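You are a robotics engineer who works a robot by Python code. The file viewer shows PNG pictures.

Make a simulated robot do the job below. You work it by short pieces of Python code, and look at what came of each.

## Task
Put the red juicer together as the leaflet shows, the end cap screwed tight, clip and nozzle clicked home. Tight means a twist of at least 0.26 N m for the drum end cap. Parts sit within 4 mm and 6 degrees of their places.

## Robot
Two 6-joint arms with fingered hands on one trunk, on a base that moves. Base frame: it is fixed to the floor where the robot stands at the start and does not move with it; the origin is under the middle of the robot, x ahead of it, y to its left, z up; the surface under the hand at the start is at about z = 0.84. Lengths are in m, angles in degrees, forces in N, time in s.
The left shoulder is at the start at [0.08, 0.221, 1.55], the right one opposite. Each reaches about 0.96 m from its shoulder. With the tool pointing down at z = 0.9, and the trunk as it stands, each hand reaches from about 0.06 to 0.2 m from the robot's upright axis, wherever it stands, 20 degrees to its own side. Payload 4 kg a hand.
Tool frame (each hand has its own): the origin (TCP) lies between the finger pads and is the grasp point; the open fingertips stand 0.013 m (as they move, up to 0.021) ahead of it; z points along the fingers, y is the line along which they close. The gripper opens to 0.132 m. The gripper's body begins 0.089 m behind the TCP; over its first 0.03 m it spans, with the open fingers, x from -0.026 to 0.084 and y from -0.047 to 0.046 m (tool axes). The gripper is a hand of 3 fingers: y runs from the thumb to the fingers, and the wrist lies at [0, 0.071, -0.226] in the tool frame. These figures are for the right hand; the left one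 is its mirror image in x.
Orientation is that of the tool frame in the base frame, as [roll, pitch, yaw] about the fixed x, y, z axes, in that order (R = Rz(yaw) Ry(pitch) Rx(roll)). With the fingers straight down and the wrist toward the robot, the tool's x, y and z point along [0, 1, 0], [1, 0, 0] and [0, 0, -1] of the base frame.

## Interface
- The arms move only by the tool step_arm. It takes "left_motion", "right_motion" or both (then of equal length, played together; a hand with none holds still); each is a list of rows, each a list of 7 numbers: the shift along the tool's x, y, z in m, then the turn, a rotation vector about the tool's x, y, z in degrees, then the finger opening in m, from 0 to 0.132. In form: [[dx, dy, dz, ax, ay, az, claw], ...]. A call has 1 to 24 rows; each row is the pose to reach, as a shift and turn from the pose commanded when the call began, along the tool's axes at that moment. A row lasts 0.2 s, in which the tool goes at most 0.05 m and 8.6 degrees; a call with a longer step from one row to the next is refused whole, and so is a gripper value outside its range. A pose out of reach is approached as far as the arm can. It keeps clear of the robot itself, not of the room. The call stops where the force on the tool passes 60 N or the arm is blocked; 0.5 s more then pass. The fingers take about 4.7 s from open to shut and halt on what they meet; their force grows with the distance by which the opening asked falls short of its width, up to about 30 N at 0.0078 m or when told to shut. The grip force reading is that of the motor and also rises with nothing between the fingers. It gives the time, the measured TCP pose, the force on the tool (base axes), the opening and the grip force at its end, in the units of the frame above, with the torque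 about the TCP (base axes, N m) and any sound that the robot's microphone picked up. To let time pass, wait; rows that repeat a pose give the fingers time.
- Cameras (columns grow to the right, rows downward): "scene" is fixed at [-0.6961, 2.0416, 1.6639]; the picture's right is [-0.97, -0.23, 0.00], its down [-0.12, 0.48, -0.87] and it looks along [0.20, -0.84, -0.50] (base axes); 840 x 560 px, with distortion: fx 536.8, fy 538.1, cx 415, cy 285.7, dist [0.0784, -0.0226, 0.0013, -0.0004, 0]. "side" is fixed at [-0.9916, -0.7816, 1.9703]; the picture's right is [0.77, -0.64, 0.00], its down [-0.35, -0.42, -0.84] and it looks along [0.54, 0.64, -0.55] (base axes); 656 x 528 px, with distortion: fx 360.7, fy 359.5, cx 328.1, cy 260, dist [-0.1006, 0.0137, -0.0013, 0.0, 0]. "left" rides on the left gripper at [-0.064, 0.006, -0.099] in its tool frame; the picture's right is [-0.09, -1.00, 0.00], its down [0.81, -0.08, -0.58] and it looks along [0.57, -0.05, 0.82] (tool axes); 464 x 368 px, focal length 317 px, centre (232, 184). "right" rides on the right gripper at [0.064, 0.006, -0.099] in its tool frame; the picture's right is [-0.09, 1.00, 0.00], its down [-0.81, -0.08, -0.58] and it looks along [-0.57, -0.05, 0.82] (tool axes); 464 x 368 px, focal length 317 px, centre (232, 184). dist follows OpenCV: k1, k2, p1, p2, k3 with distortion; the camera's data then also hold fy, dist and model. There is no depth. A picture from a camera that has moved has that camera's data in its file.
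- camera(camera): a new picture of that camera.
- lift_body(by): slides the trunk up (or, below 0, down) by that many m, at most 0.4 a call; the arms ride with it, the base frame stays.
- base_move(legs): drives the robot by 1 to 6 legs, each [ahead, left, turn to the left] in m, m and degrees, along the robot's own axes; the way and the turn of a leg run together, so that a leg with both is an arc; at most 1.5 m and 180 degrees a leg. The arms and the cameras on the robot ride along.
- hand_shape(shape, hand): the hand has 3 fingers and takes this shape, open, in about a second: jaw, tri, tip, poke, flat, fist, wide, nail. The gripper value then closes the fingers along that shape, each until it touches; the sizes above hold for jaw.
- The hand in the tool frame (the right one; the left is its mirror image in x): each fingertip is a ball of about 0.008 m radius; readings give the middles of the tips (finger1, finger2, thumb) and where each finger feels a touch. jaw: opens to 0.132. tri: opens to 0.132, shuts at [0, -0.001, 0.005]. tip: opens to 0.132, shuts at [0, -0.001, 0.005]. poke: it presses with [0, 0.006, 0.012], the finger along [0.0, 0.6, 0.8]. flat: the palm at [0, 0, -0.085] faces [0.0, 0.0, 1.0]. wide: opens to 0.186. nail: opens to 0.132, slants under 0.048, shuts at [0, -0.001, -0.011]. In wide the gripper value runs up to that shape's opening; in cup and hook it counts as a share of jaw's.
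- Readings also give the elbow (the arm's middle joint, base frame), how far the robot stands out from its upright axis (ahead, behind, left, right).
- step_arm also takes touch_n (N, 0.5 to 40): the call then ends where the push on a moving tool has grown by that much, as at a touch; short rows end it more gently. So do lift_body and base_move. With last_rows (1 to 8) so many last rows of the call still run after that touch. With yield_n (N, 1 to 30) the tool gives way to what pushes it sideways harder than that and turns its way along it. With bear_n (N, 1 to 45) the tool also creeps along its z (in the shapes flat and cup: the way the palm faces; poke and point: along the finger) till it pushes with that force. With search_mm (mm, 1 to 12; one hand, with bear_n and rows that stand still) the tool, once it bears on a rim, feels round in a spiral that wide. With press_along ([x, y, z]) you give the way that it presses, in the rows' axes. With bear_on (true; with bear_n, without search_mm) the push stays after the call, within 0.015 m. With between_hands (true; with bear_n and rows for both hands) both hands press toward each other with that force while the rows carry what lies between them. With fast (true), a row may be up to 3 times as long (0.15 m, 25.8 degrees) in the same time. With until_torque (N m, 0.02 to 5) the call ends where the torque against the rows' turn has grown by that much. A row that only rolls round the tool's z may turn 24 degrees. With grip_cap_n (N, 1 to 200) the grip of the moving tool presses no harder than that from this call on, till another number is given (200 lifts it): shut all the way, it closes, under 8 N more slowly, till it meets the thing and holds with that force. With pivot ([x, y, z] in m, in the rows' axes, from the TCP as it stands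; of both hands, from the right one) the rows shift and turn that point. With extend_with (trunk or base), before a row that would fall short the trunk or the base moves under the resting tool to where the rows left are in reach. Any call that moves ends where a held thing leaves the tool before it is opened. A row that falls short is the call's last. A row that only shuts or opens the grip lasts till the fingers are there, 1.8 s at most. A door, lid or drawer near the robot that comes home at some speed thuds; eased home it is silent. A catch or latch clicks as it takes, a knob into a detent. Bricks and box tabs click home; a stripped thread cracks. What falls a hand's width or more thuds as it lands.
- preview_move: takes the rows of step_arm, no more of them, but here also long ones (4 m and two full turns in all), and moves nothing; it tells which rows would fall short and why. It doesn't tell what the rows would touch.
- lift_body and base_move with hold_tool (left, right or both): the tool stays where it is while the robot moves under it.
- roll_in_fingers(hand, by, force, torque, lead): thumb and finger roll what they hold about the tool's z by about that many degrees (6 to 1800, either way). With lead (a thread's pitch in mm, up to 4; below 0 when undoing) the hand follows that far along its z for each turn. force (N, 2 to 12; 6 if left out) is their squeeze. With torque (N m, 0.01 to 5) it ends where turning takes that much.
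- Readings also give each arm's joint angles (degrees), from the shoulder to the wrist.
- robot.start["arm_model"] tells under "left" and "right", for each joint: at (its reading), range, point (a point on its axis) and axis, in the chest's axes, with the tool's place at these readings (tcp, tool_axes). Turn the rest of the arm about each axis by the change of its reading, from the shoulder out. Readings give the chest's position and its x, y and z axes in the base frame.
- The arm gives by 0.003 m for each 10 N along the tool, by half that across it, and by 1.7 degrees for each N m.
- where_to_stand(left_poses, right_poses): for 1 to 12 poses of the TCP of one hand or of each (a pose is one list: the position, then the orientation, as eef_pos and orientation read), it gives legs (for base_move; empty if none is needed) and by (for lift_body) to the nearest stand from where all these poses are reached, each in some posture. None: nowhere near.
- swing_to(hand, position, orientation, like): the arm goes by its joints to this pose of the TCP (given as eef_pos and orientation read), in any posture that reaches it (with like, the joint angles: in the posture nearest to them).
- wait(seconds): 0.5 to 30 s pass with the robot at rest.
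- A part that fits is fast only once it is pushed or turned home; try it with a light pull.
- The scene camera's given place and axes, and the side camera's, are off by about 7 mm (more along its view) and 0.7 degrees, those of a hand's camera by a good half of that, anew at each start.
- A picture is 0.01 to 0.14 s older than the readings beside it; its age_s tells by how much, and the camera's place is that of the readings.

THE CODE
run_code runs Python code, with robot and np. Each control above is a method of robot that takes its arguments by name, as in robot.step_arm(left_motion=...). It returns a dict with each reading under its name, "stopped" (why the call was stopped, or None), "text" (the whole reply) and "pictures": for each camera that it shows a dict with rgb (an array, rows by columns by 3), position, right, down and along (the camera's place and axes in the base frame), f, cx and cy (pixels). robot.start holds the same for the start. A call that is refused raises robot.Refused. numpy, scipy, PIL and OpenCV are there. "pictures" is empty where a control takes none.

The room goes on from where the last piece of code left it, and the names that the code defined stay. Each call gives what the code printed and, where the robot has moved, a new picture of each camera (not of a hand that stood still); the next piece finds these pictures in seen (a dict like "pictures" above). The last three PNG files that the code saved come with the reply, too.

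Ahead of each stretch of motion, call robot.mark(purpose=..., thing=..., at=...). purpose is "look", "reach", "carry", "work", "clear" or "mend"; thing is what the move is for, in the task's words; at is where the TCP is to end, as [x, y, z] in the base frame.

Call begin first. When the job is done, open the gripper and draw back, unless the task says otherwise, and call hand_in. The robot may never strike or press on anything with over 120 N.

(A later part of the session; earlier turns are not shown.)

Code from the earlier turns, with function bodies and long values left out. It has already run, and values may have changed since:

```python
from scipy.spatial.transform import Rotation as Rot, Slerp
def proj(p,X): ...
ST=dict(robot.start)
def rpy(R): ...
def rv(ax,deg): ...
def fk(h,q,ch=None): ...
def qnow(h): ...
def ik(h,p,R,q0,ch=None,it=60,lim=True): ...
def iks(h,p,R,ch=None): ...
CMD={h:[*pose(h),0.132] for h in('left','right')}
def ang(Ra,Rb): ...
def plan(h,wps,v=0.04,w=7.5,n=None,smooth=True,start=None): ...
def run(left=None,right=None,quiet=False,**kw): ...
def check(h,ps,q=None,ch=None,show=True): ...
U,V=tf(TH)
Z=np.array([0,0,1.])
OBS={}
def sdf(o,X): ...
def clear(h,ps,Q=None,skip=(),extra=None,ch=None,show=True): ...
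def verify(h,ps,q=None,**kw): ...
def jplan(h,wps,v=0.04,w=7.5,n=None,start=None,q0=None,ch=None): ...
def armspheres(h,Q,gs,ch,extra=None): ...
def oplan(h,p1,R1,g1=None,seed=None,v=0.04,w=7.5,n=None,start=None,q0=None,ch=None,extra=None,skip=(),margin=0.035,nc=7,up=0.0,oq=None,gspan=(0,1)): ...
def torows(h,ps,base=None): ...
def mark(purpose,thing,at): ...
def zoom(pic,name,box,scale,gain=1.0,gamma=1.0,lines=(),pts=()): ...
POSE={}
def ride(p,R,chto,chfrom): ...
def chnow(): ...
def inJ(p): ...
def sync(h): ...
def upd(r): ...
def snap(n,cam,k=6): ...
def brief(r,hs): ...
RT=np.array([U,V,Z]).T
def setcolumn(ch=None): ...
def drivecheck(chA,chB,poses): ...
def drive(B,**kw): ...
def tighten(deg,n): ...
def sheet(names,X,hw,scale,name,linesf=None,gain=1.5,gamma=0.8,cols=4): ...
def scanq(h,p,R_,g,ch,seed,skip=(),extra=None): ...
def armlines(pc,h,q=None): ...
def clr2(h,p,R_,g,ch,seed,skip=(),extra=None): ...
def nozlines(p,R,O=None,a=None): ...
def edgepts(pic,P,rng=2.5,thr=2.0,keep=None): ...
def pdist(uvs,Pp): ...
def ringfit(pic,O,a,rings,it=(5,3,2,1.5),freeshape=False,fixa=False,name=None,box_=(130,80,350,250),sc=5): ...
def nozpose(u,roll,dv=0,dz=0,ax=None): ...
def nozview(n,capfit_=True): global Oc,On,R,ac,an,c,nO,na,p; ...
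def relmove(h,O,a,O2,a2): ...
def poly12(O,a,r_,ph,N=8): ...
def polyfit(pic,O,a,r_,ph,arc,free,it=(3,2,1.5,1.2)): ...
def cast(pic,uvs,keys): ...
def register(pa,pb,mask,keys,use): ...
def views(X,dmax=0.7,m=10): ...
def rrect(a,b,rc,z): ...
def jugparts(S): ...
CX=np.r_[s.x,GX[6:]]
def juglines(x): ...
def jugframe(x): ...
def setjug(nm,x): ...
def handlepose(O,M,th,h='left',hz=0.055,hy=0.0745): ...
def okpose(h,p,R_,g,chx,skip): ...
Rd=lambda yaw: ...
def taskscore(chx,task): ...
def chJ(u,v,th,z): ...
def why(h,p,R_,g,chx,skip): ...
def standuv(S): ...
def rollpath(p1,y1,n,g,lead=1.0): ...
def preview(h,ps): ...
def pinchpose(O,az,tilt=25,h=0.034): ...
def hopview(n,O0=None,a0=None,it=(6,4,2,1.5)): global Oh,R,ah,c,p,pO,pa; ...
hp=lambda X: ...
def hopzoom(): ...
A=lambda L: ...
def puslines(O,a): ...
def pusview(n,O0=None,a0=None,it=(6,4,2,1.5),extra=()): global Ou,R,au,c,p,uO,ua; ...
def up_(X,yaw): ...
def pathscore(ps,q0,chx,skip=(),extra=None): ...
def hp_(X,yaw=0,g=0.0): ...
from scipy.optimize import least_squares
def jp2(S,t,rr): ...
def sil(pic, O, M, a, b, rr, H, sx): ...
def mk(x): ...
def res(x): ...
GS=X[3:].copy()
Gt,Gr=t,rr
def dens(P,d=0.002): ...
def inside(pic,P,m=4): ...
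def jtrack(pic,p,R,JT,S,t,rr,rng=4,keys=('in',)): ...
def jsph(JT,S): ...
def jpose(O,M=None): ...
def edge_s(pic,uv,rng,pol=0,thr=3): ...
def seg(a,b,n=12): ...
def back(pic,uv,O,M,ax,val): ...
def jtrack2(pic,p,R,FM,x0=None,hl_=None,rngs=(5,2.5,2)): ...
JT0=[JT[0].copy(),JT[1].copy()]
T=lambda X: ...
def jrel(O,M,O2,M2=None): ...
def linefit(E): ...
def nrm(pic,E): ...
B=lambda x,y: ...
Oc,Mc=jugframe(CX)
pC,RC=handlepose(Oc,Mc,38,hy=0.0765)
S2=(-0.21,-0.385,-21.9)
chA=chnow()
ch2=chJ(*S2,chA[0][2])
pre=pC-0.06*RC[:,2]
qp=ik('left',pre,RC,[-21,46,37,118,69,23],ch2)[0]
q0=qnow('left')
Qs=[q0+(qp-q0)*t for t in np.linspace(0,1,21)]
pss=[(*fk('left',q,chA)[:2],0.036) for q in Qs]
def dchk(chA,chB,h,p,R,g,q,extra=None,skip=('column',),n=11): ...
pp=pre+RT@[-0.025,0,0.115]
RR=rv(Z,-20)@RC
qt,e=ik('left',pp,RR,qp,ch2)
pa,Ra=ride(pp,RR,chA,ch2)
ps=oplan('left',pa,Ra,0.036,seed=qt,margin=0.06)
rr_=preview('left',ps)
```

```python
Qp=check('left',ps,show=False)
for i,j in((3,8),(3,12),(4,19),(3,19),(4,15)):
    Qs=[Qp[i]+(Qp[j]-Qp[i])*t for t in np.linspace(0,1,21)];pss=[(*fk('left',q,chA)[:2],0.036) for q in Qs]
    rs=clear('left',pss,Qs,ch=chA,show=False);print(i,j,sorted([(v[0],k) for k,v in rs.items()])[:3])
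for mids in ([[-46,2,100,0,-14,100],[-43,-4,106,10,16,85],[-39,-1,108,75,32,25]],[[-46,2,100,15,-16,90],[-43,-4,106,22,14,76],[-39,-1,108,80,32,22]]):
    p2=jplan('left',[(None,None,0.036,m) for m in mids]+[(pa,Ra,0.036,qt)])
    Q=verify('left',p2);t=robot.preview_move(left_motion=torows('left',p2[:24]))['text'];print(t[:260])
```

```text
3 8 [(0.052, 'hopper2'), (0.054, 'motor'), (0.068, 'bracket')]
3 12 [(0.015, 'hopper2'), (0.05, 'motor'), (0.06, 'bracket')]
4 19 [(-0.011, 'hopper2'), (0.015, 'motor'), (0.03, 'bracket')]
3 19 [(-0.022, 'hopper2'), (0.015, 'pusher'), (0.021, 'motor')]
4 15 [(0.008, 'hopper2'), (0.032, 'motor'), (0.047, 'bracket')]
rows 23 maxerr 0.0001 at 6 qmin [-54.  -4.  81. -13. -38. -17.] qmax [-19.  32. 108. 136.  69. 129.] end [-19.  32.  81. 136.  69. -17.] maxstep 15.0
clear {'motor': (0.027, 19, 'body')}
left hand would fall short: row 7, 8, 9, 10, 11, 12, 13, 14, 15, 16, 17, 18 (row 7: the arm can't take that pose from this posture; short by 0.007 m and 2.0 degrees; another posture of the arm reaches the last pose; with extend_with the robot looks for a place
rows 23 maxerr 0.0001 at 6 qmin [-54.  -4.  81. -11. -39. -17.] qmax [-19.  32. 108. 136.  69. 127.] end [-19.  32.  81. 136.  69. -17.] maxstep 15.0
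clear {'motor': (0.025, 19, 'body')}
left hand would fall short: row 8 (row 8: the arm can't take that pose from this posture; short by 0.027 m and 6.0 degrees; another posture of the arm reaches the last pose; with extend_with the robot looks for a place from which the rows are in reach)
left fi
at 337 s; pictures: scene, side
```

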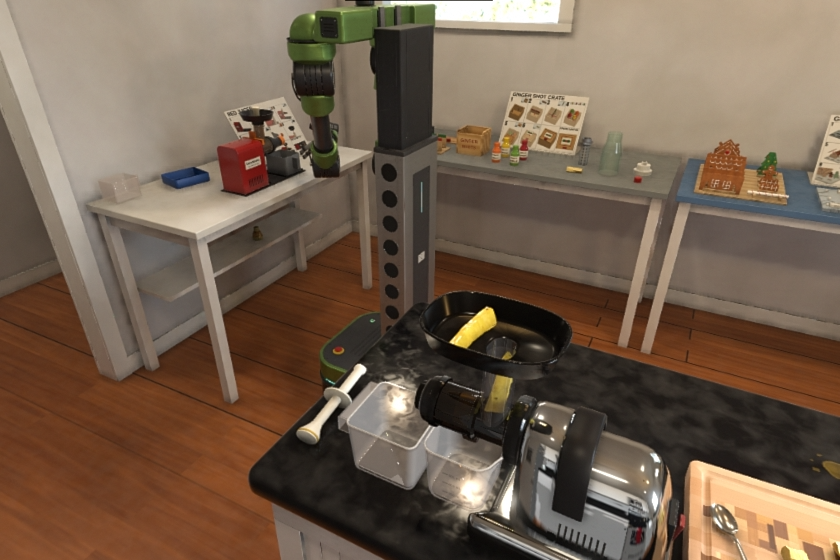

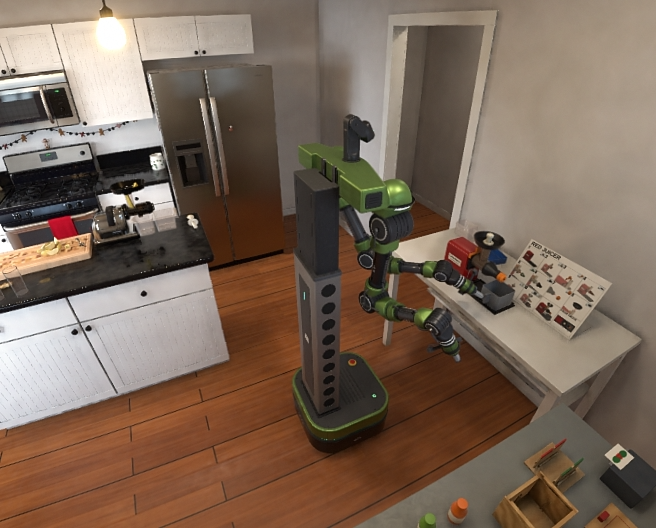

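```python
q0=qnow('left');ts=np.linspace(0,1,17);Sx=armspheres('left',np.array([q0]*17),np.full(17,0.036),chA)[4]
def chmix(chA,chB,t):
    th=np.degrees((1-t)*np.arctan2(chA[1][1,0],chA[1][0,0])+t*np.arctan2(chB[1][1,0],chB[1][0,0]));return ((1-t)*chA[0]+t*chB[0],rv(Z,th))
CH=[chmix(chA,ch2,t) for t in np.linspace(0,1,9)]
def dmin(X,rad,skip=()): return np.min([(sdf(o,X.reshape(-1,3)).reshape(X.shape[:2])-rad).min(1) for k,o in OBS.items() if k not in skip],0)
def cost(q,show=False):
    P,Rr,X,rad,_=armspheres('left',q0+ts[:,None]*(q-q0),Sx,chA);d=dmin(X,rad)
    Xl=(X[-1]-chA[0])@chA[1];XD=np.array([c_[0]+Xl@c_[1].T for c_ in CH]);dd=dmin(XD,rad,('column',))
    pe=ch2[0]+ch2[1]@chA[1].T@(P[-1]-chA[0]);L=np.linalg.norm(np.diff(P,axis=0),axis=1).sum()+np.linalg.norm(pe-pre)
    A=sum(ang(a,b) for a,b in zip(Rr[:-1:2],Rr[2::2]))+ang(ch2[1]@chA[1].T@Rr[-1],RC)
    if show: print('L',L,'A',A,d.round(3),dd.round(3),np.array([inJ(x) for x in P[::2]]).round(2),inJ(pe))
    return L+A*0.002+20*np.maximum(np.minimum(0.06,d[0])-d,0).max()+20*np.maximum(0.06-dd,0).max()+0.02*max(30-q[4],0)+0.0005*(np.abs(q-q0).sum()+np.abs(q-qp).sum())
from scipy.optimize import minimize
sol=minimize(cost,[-20,-8,120,110,60,0],method='Nelder-Mead',options=dict(maxfev=900,initial_simplex=np.array([-20,-8,120,110,60,0])+np.r_[np.zeros((1,6)),np.eye(6)*10]))
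qt=sol.x;print(qt.round(0),sol.fun);cost(qt,True)
```

```text
[-35. -25. 111.  64.  36.  72.] 1.276095426544186
L 0.6812980026461624 A 143.9609893916274 [0.063 0.061 0.06  0.062 0.064 0.069 0.073 0.074 0.075 0.077 0.077 0.078 0.077 0.076 0.076 0.076 0.076] [0.076 0.064 0.062 0.062 0.062 0.062 0.06  0.062 0.062] [[ 0.18 -0.15 -0.04]
 [ 0.16 -0.15 -0.05]
 [ 0.14 -0.15 -0.05]
 [ 0.11 -0.16 -0.05]
 [ 0.06 -0.16 -0.04]
 [-0.01 -0.16 -0.04]
 [-0.08 -0.17 -0.04]
 [-0.16 -0.18 -0.04]
 [-0.25 -0.21 -0.05]] [-0.2964  0.1169 -0.0498]
at 337 s; pictures: none, as the robot has not moved
```

```python
pa,Ra=fk('left',qt,chA)[:2];pb,Rb=ride(pa,Ra,ch2,chA)
setcolumn(ch2);ps=oplan('left',pre,RC,0.036,seed=qp,start=(pb,Rb,0.036),q0=qt,ch=ch2,margin=0.045);setcolumn()
print([ (k,ST[k]) for k in ST if 'joint' in k])
mark('reach','clear jug',pC)
try:
    r=upd(robot.swing_to(hand='left',position=[float(x) for x in pa],orientation=[float(x) for x in rpy(Ra)],like=[float(x) for x in np.r_[qt[:2],0,qt[2:]]]));sync('left');brief(r,['left'])
except robot.Refused as e: print('REF',e)
```

```text
rows 12 maxerr 0.0001 at 5 qmin [-33. -23.  34.  70.  33.  10.] qmax [-19.  48. 111. 132.  70.  66.] end [-22.  48.  34. 117.  69.  25.] maxstep 16.0
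clear {'motor': (0.044, 9, 'fore'), 'bin': (0.045, 7, 'fing'), 'binhandle': (0.036, 11, 'fing')}
[('left_joint angles', [-55.1, 23.4, 0.0, 79.0, -15.3, -41.1, 133.5]), ('right_joint angles', [79.5, -14.0, 0.0, 129.9, 20.4, -92.9, -140.7]), ("right joints allow a turn about the tool's z of", [30.0, -30.0]), ("left joints allow a turn about the tool's z of", [330.0, -20.0])]
left pJ [-0.2473 -0.2144 -0.0485] F [ 0.4 -0.1 -0.7] M [ 0.    0.   -0.02] w 0.0366 gf 0.0 q [-35. -25. 111.  64.  36.  72.]
  t 340.0 stopped None {}
at 340 s; pictures: scene, left, side
```

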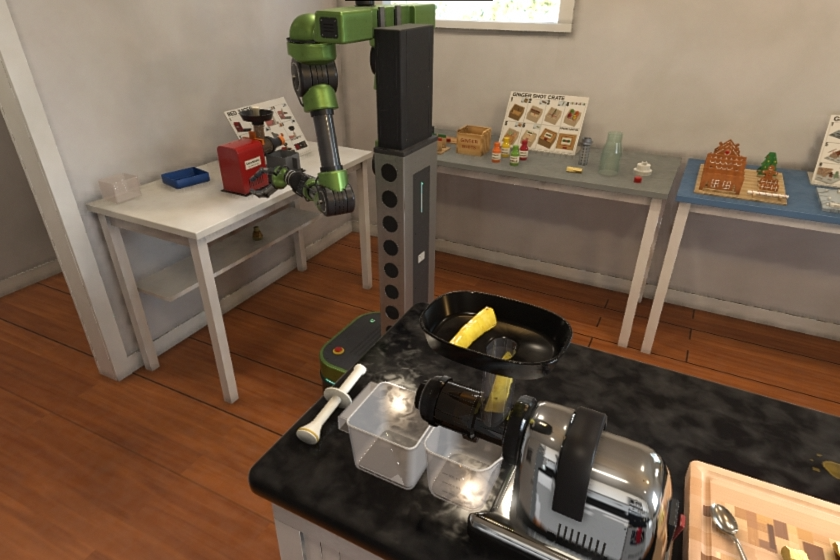

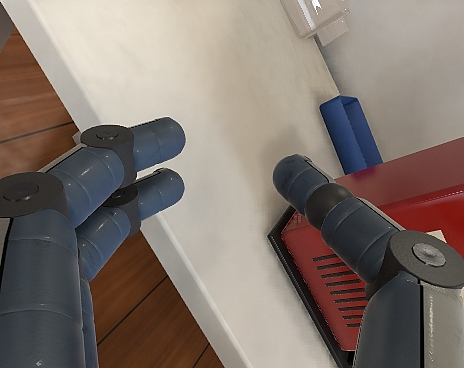

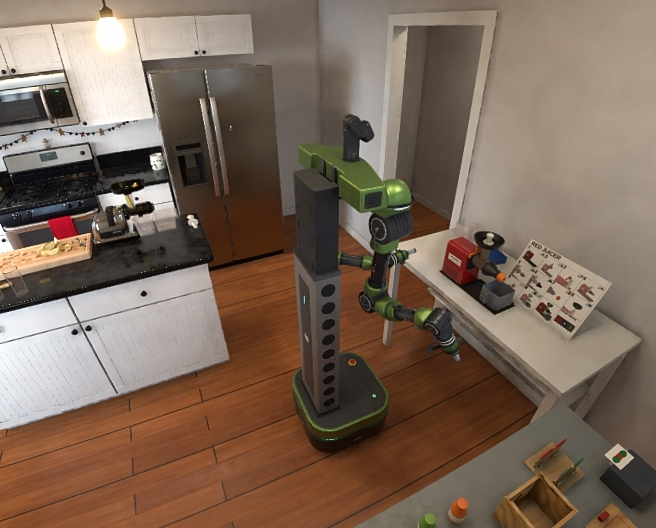

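```python
c=snap('L36','left');p,R=POSE['L36']
def boxlines(o):
    _,cn,hf,M=o;M=np.eye(3) if M is None else M;s=np.array([[-1,-1],[1,-1],[1,1],[-1,1],[-1,-1]])
    L=[np.c_[s,[z]*5] for z in(-1,1)]+[np.array([[*x,-1],[*x,1]]) for x in s[:4]];return [cn+(l*hf)@M.T for l in L]
zoom(c,'a.png',(240,0,464,260),4,1.2,0.8,lines=juglines(CX)+boxlines(OBS['blue'])+boxlines(OBS['motor']))
zoom(c,'b.png',(260,0,380,70),9,1.2,1.0)
print(inJ(OBS['blue'][1]),OBS['blue'][2])
chA=chnow();ch2=chJ(*S2,chA[0][2])
for h in('left','right'): print(h,dchk(chA,ch2,h,*CMD[h],qnow(h),n=21))
```

```text
[-0.133   0.2965 -0.134 ] [0.08  0.065 0.018]
left (0.059, 'motor', 0.8, 'body')
right (0.063, 'table', 1.0, 'fing')
at 340 s; pictures: a.png, b.png
```

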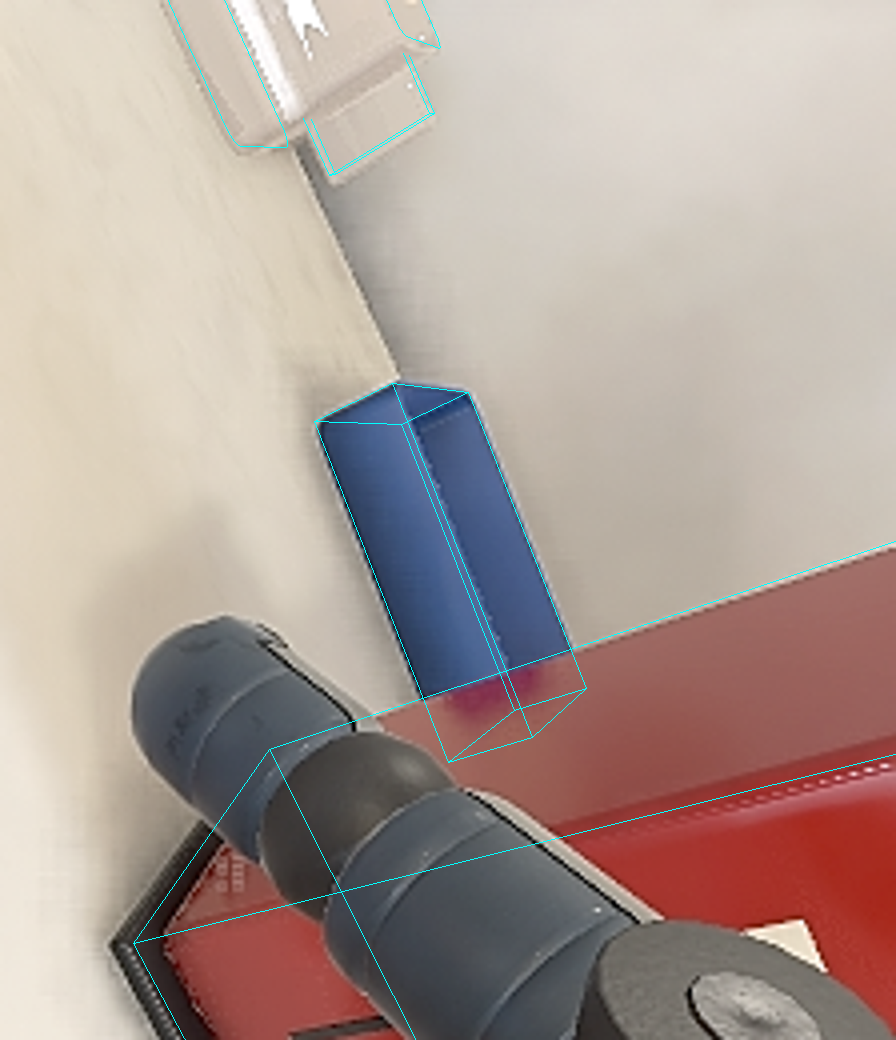

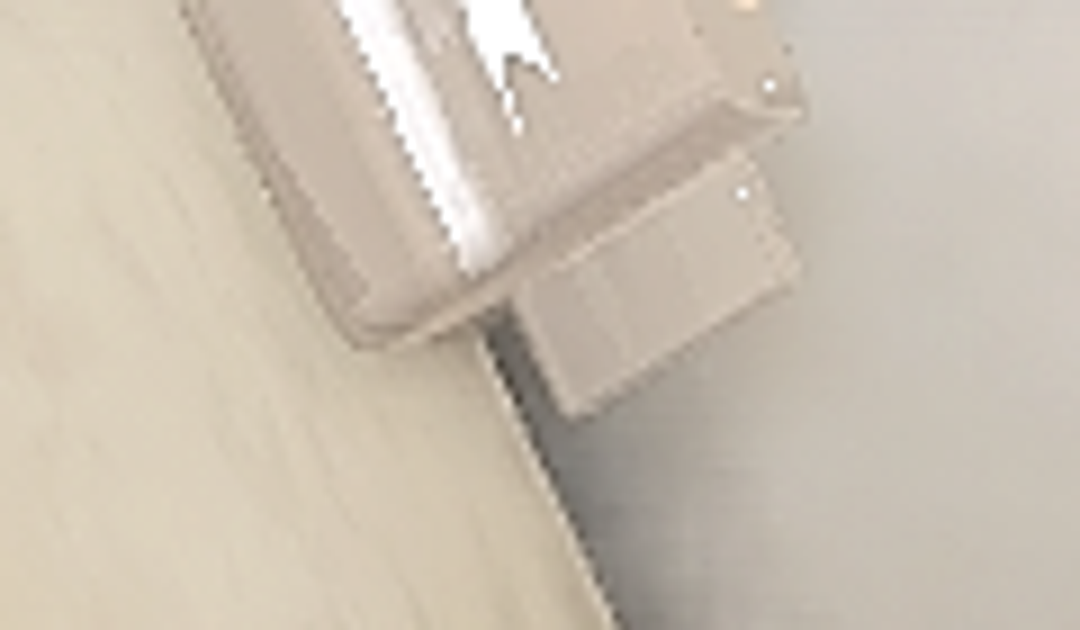

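```python
r=drive(standuv(S2))
ch2=chnow();print(inJ(ch2[0]))
CX[0]+=0.002;CX[7]=0.030;setjug('bin',CX);Oc,Mc=jugframe(CX);pC,RC=handlepose(Oc,Mc,38,hy=0.0775);pre=pC-0.055*RC[:,2]+0.003*Z
ps=oplan('left',pre,RC,0.036,seed=qp,margin=0.045);print(np.array([inJ(x[0]) for x in ps]).round(3));_=preview('left',ps)
```

```text
left pJ [-0.3006  0.1123 -0.0503] F [0.1 0.2 0.1] M [-0.01  0.01 -0.03] w 0.0366 gf 0.1 q [-35. -25. 111.  64.  36.  72.]
right pJ [ 0.2874 -0.1941 -0.065 ] F [ 0.4 -1.2  0. ] M [-0.03 -0.02  0.  ] w 0.0555 gf 0.1 q [  79.  -14.  130.   20.  -93. -141.]
  t 342.7 stopped None {}
[0.2157, 0.2066, -22.0] [0.2144, 0.206, 1.3853]
[-0.2139 -0.3813  0.3914]
rows 11 maxerr 0.0001 at 5 qmin [-33. -23.  28.  71.  34.   9.] qmax [-19.  51. 111. 132.  69.  66.] end [-22.  51.  28. 116.  67.  28.] maxstep 19.0
clear {'motor': (0.044, 4, 'wrist'), 'bin': (0.046, 7, 'fing'), 'binhandle': (0.034, 10, 'fing')}
[[-0.303  0.124 -0.049]
 [-0.309  0.153 -0.045]
 [-0.318  0.187 -0.039]
 [-0.325  0.219 -0.032]
 [-0.327  0.25  -0.027]
 [-0.322  0.279 -0.025]
 [-0.313  0.303 -0.024]
 [-0.301  0.324 -0.025]
 [-0.289  0.343 -0.031]
 [-0.282  0.353 -0.045]
 [-0.282  0.354 -0.057]]
every row is in reach
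left fingertips at the last pose, as now bent (base frame): [[0.93, 0.108, 0.945], [0.926, 0.094, 0.926], [0.978, 0.085, 0.936]]
at 343 s; pictures: scene, right, left, side
```

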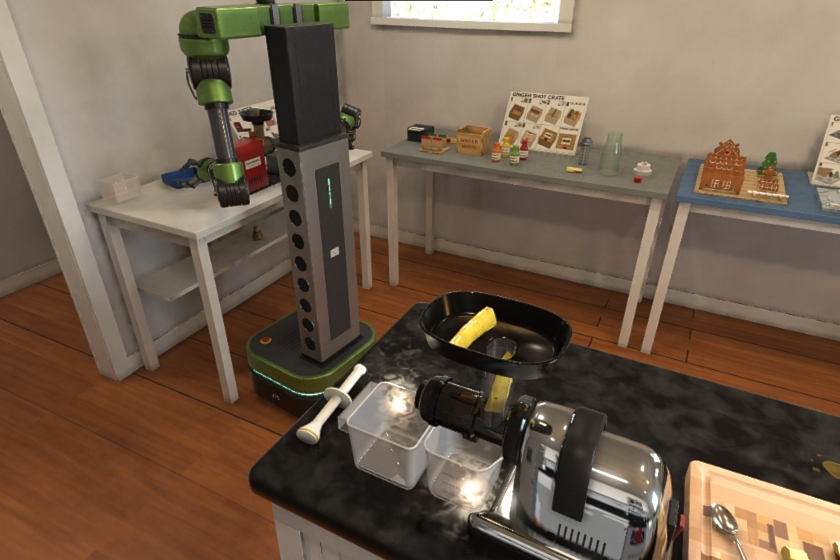

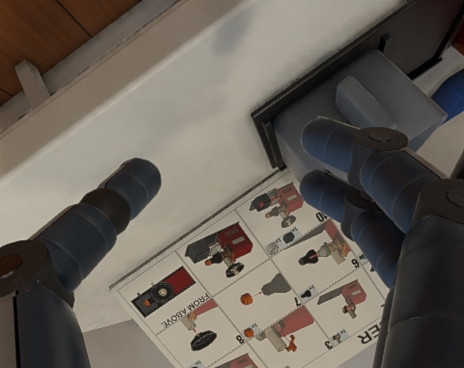

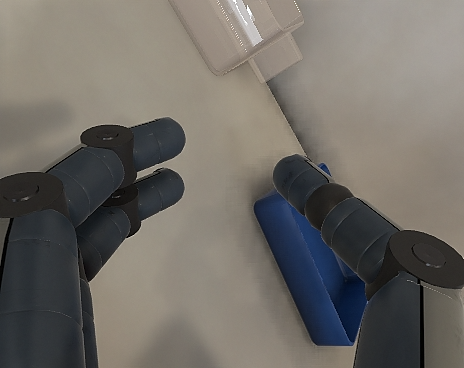

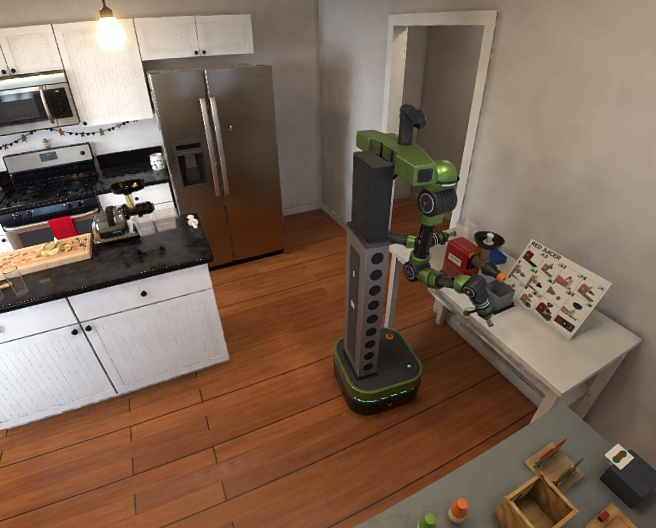

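```python
c=snap('L37','left');zoom(c,'b.png',(150,0,330,110),6,1.3,1.0,lines=juglines(CX))
cr=snap('R76','right');zoom(cr,'c.png',(230,0,464,200),5,1.6,0.7)
print([q.round(0) for q in iks('left',pC,RC)])
r=run(left=ps)
c=snap('L38','left');p,R=POSE['L38'];print(inJ(p),inJ(CMD['left'][0]))
zoom(c,'a.png',(0,0,464,368),2.5,1.3,1.0,lines=juglines(CX))
```

```text
[array([ -18.,   48.,   27.,  -66.,  -63., -150.]), array([-18.,  48.,  27., 114.,  63.,  30.])]
left pJ [-0.28    0.3552 -0.0542] F [ 0.1 -0.5 -0.3] M [ 0.01 -0.02 -0.02] w 0.0366 gf 0.2 q [-22.  49.  32. 117.  69.  26.]
  t 345.5 stopped None {}
[-0.2798  0.3542 -0.0544] [-0.2816  0.3541 -0.0574]
at 346 s; pictures: scene, left, side, b.png, c.png, a.png
```

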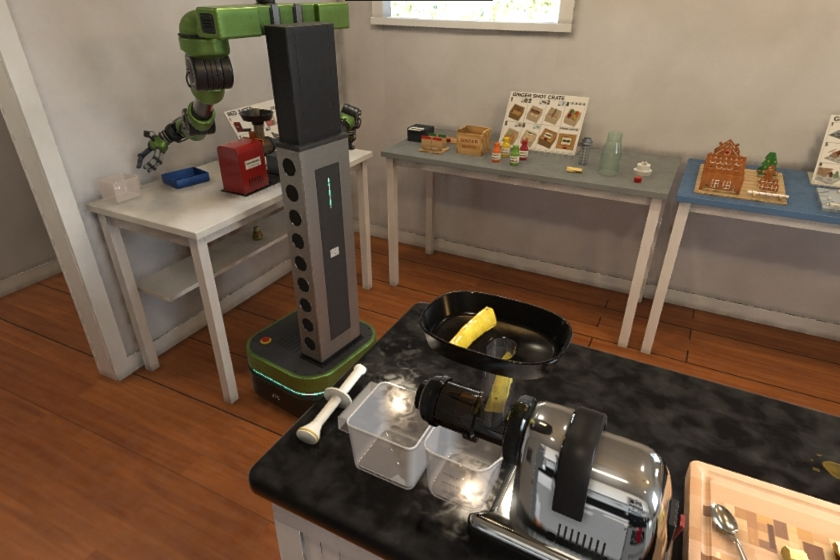

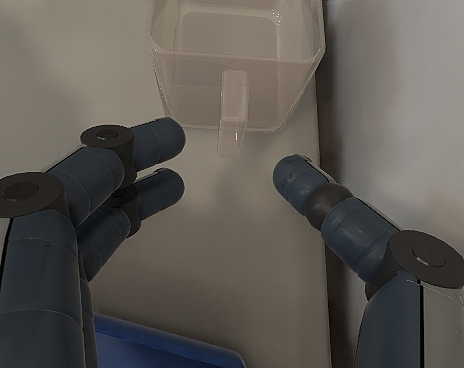

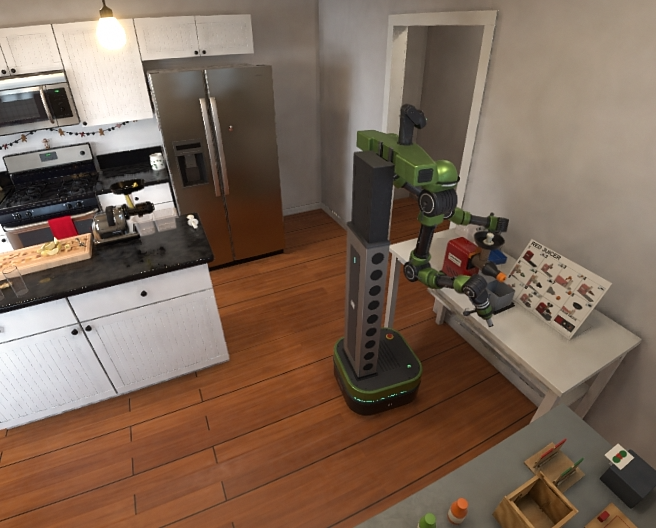

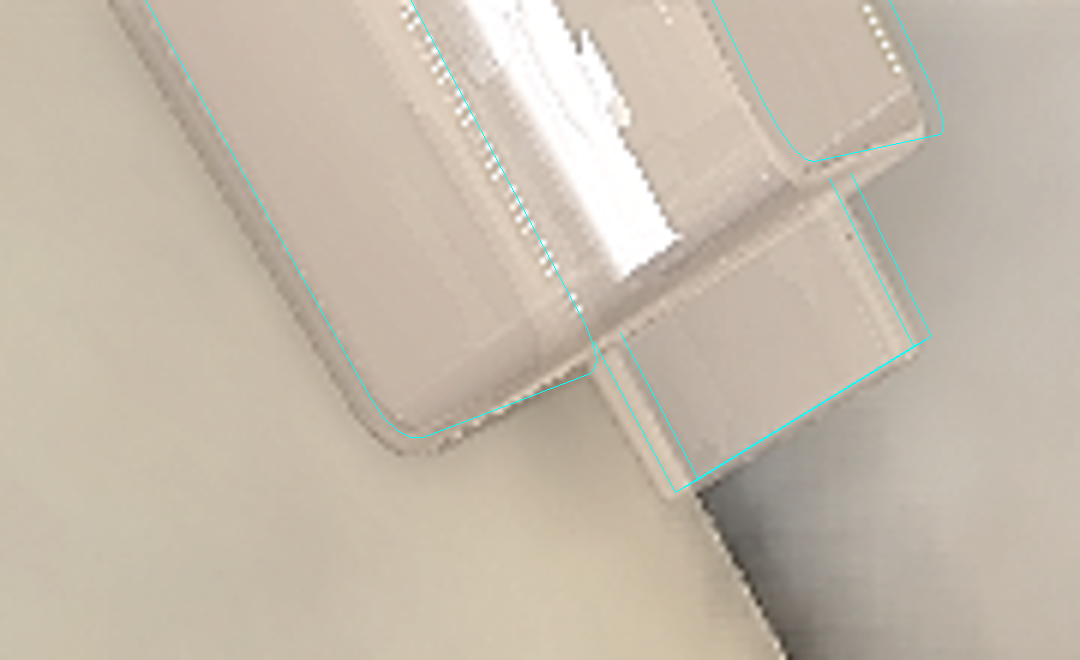

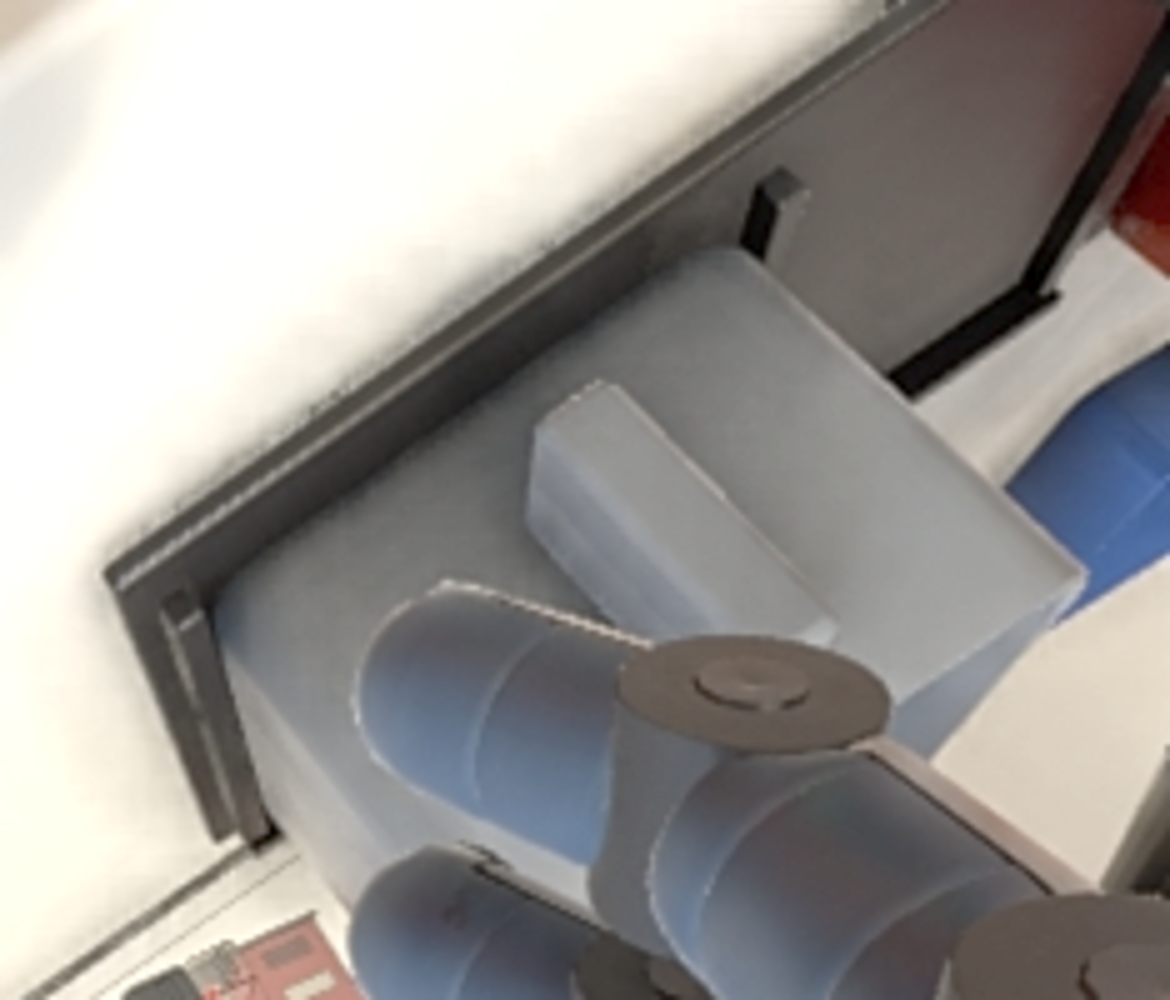

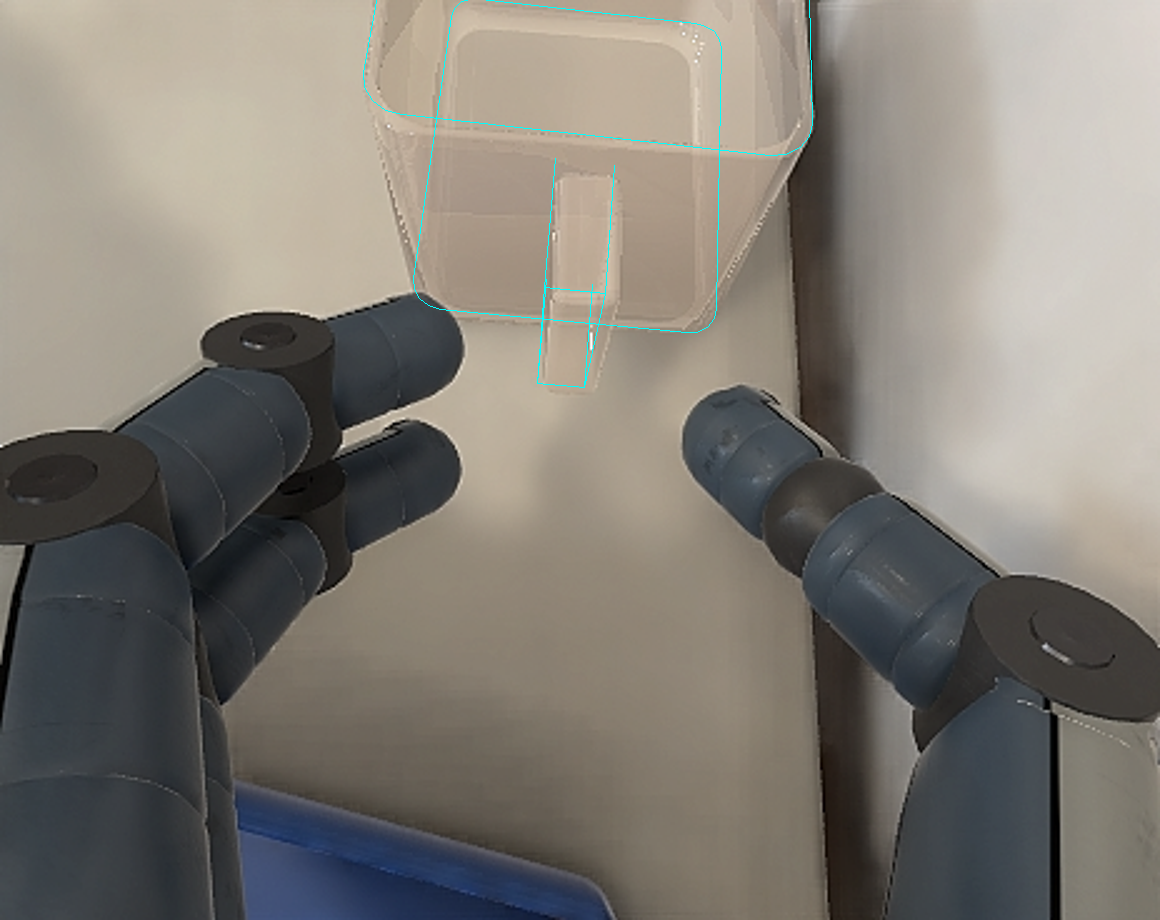

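```python
def enh(pic,name,box,scale,lo=None,hi=None,lines=()):
    a=pic['rgb'].astype(float);sub=a[box[1]:box[3],box[0]:box[2]];lo=np.percentile(sub,25) if lo is None else lo;hi=np.percentile(sub,99.5) if hi is None else hi
    q=dict(pic);q['rgb']=np.clip((a-lo)/(hi-lo),0,1)*255;zoom(q,name,box,scale,lines=lines)
enh(c,'a.png',(130,0,340,170),5.5,90,180)
```

```text
at 346 s; pictures: a.png
```

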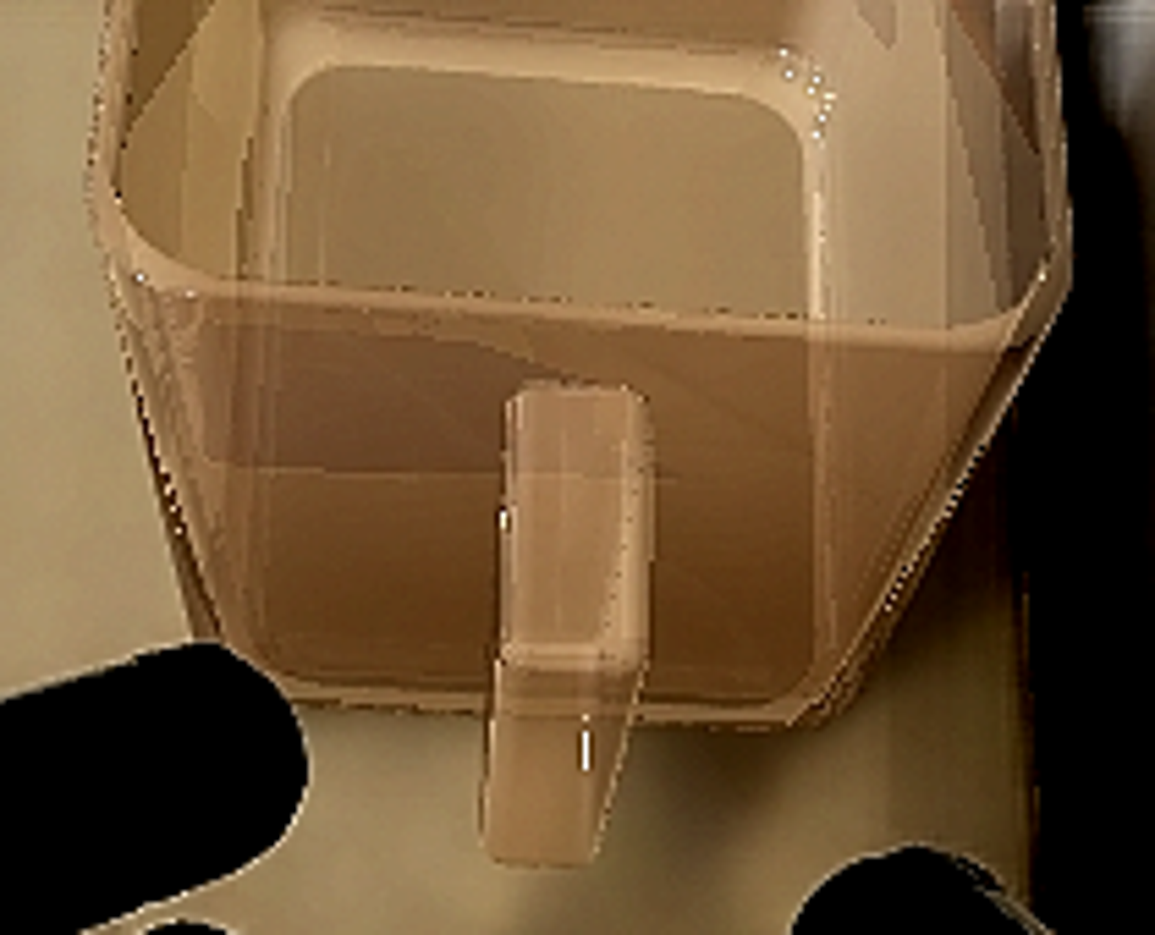

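```python
def jfit(pic,O0,M0,S0,obs,so,pts=(),sp=(0.006,0.006,0.003),sr=(1,1,4),sa=0.001,t=None,rr=None):
    t=t or Gt;rr=rr or Gr
    def mk(x):
        S=np.array(S0,float);S[0]+=x[6];return O0+M0@x[:3],M0@Rot.from_rotvec(x[3:6]).as_matrix(),S
    def rs(x):
        O,M,S=mk(x);P=jp2(S,t,rr);out=[]
        for k,v in obs.items(): out+=list(pdist(np.array(v),proj(pic,O+P[k]@M.T)))
        for sx,v in so.items(): out+=list(pdist(np.array(v),proj(pic,sil(pic,O,M,S[0],S[1],rr,S[2],sx))))
        for X,uv in pts: out+=list(proj(pic,O+M@X)[0]-uv)
        return np.r_[np.array(out)/0.6,x[:3]/sp,np.degrees(x[3:6])/sr,x[6]/sa]
    f=least_squares(rs,np.zeros(7),x_scale=1e-3,loss='soft_l1');print((f.x[:3]*1e3).round(1),np.degrees(f.x[3:6]).round(2),f.x[6].round(4),(f.fun[:-7]*0.6).round(1));return mk(f.x)
B=lambda L:np.array(L)/5.5+[130,0]
obs={'rim':B([(101,10),(86,160),(1056,10),(1072,200)]),'in':B([(136,10),(120,160),(150,245),(280,281),(500,297),(760,315),(930,328),(1020,302),(1050,220),(1032,20)]),
'base':B([(330,705),(450,712),(660,724),(780,729)]),'ht':B([(503,430),(497,600),(653,460),(651,620),(570,668)]),'hb':B([(510,865),(580,868)])}
so={-1:B([(106,290),(140,420),(192,630)]),1:B([(1050,335),(965,495),(865,675)])}
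CS=GS.copy();CS[0]=0.046
O,M,CS=jfit(c,Oc,Mc,CS,obs,so,[(np.array([0,-GS[1],GS[6]]),B((577,382)))]);print(CS,inJ(O),np.degrees(Rot.from_matrix(RT.T@M).as_rotvec()))
enh(c,'a.png',(130,0,340,170),5.5,90,180,lines=[O+v@M.T for v in jp2(CS,Gt,Gr).values()])
print('grey grip: tcp in jug frame',-JT0[1].T@JT0[0])
```

```text
[-2.  -0.1 -1.6] [0.63 0.15 2.69] 0.0005 [ 0.7  0.2 -0.1  0.3 -1.4 -1.6 -0.6  0.4  0.4  0.3  0.4 -1.  -0.3 -1.  -0.4 -0.3 -0.3 -0.4  0.3  0.3  0.4  0.3 -0.8  0.6  0.5 -0.4 -0.2 -0.2  1.   1.   0.3
  0.3  1. ]
[0.0465 0.0583 0.0836 0.007  0.0304 0.0252 0.0738] [-0.4056  0.3568 -0.1533] [ 0.3873  0.6097 90.5556]
grey grip: tcp in jug frame [-0.0007 -0.0782  0.0564]
at 346 s; pictures: a.png
```

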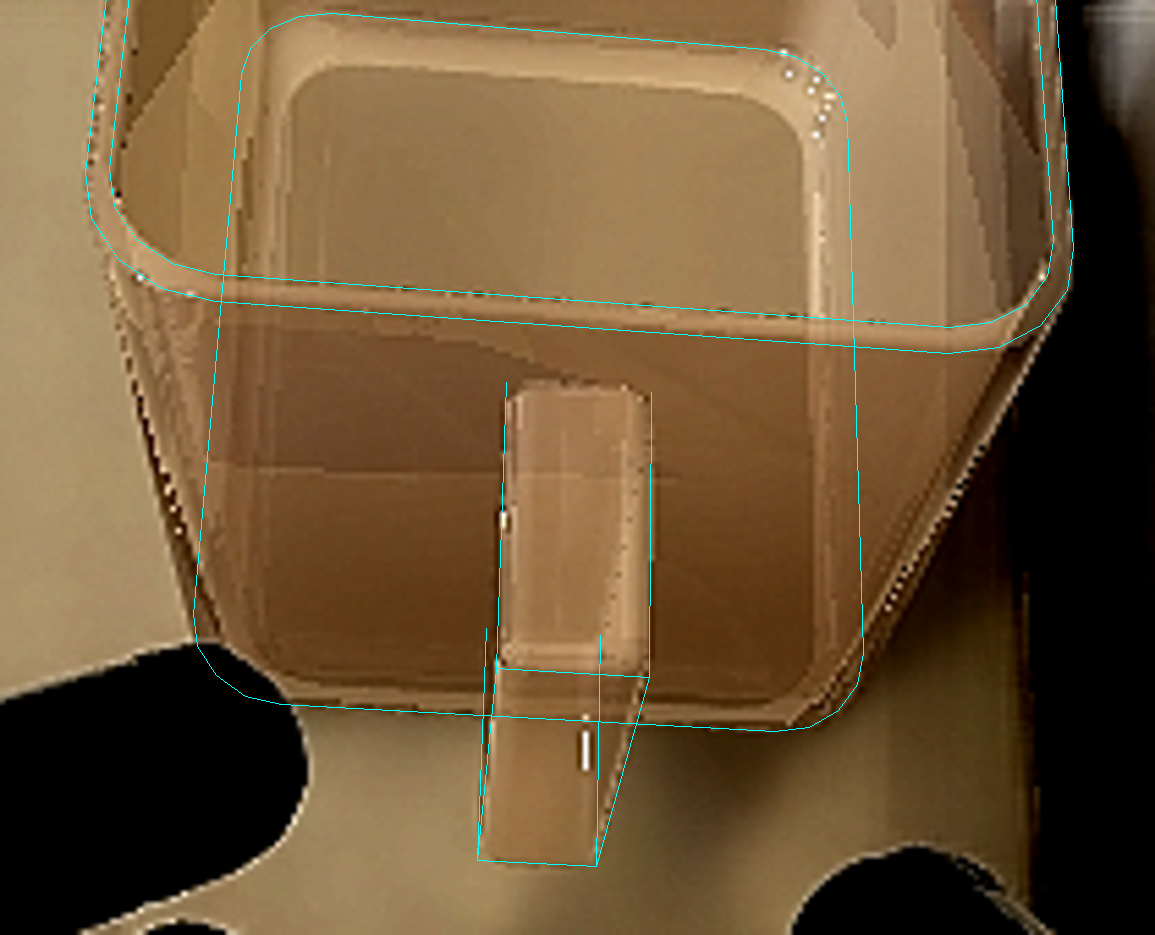

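```python
CX[:3]=[-0.4056,0.3568,0.0906];CX[3:]=CS;setjug('bin',CX)
Rt=rv(Z,2.6)@CMD['left'][1]
tg=O+M@[-0.0003,-0.0790,0.0564]+(CMD['left'][0]-p)
ps=plan('left',[(tg,Rt,0.024)],v=0.014)
Q=verify('left',ps,skip=('binhandle',));t=preview('left',ps)['text']
if 'every row is in reach' in t:
    mark('reach','clear jug',tg)
    r=run(left=ps)
    Oc,Mc=O,M
    c=snap('L39','left');p,R=POSE['L39'];print(inJ(p),inJ(CMD['left'][0]),M.T@(p-O))
    enh(c,'a.png',(60,0,420,260),3.2,40,190,lines=[O+v@M.T for v in jp2(CS,Gt,Gr).values()])
```

```text
rows 7 maxerr 0.0040 at 6 qmin [-21.  51.   8. 110.  61.  28.] qmax [-18.  57.  27. 116.  67.  41.] end [-18.  57.   8. 110.  61.  41.] maxstep 6.0
clear {'table': (0.033, 6, 'fing'), 'bin': (0.0, 6, 'fing')}
every row is in reach
left fingertips at the last pose, as now bent (base frame): [[0.944, 0.151, 0.901], [0.94, 0.136, 0.882], [0.993, 0.13, 0.893]]
left pJ [-0.3265  0.3589 -0.1   ] F [-0.4 -0.2  0.8] M [-0.    0.02  0.02] w 0.0238 gf 0.0 q [-18.  52.  19. 112.  63.  35.]
  t 347.6 stopped None {'left_touch': [[-0.0161, 0.0183, 0.0142], None, None]}
[-0.3266  0.3585 -0.0997] [-0.3278  0.3573 -0.1008] [ 0.0008 -0.0783  0.0545]
at 348 s; pictures: scene, left, side, a.png
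```

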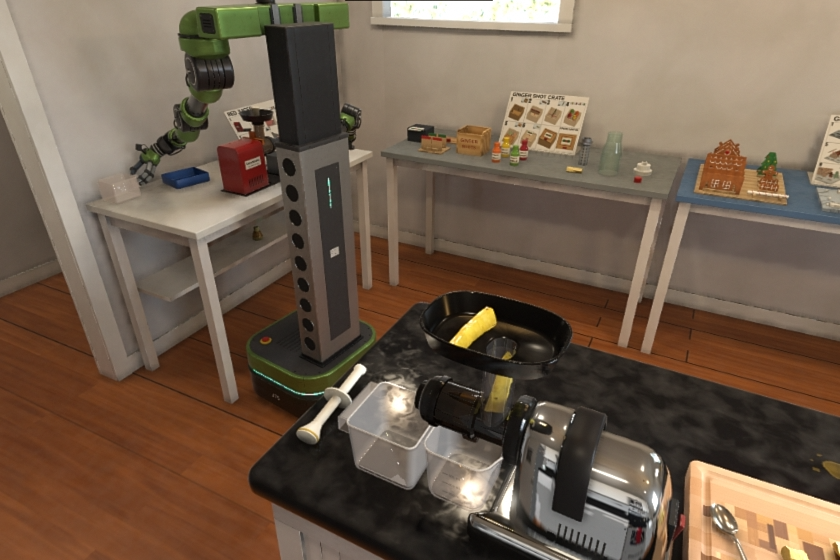

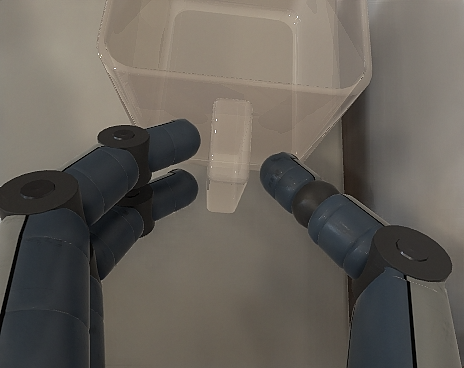

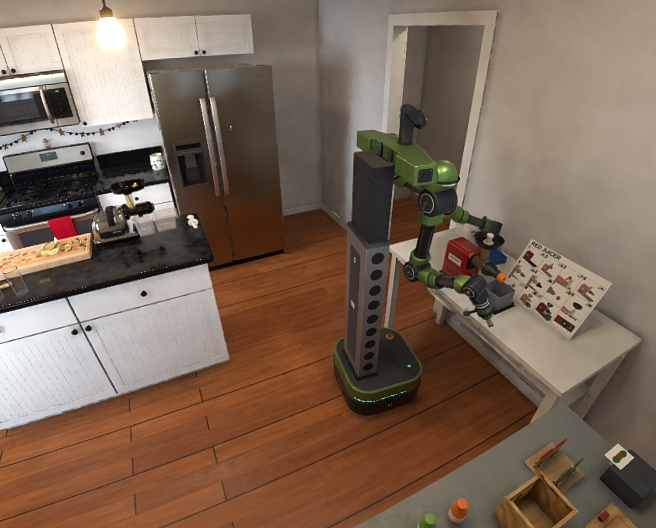

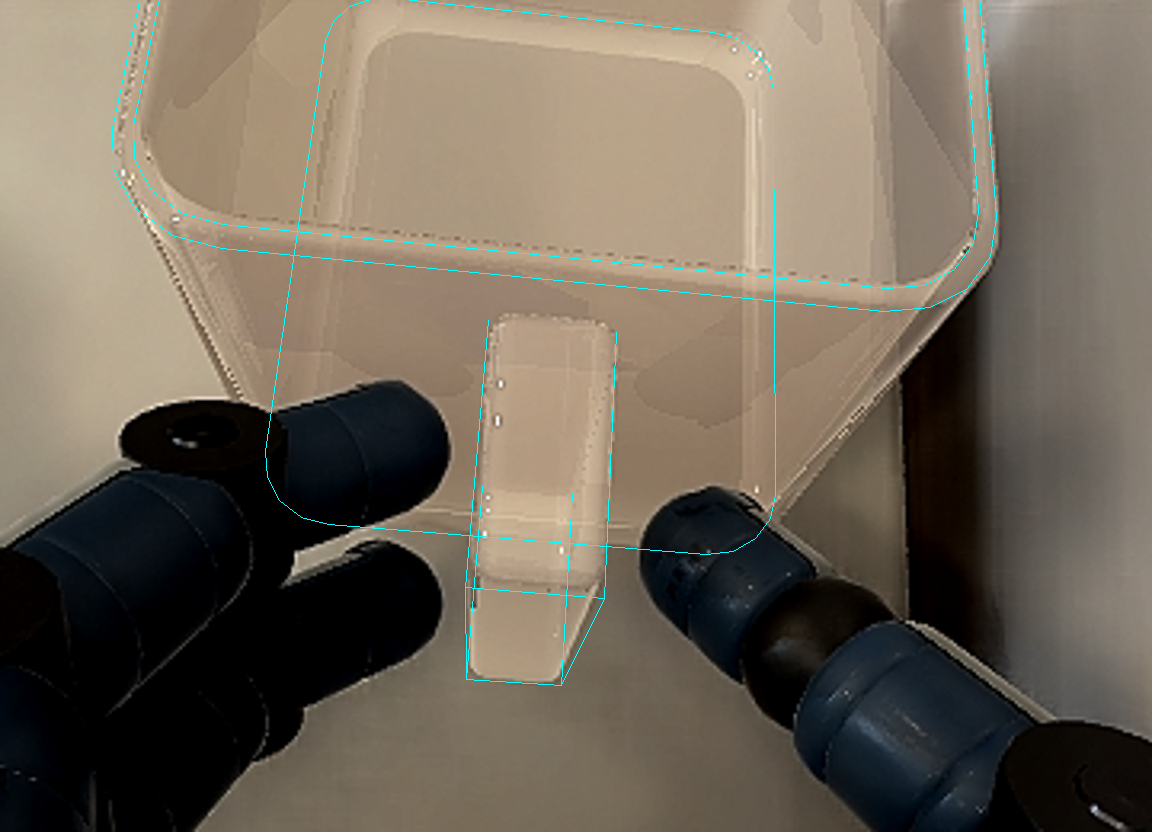

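```python
p0,R0,g=CMD['left']
r=run(left=[(p0+0.0007*U,R0,0.0)]*2);print(r['left_fingertips'])
c=snap('L40','left');p,R=POSE['L40'];print(inJ(p),inJ(CMD['left'][0]),ST['chest position'])
enh(c,'a.png',(80,0,400,240),3.6,60,190)
```

```text
left pJ [-0.3266  0.3593 -0.0993] F [ 0.4 -0.1 -0.4] M [-0.03 -0.02  0.02] w 0.0109 gf 29.8 q [-18.  52.  18. 112.  63.  36.]
  t 349.1 stopped None {'left_touch': [[-0.011, 0.0078, 0.0041], [0.0113, 0.0086, 0.0048], [0.0004, -0.006, 0.0036]]}
[[-0.0117, 0.0126, 0.0054], [0.0121, 0.0131, 0.0047], [0.0004, -0.011, 0.0027]]
[-0.3267  0.3575 -0.0991] [-0.3271  0.3573 -0.1008] [0.2148, 0.2058, 1.3845]
at 349 s; pictures: scene, left, side, a.png
```

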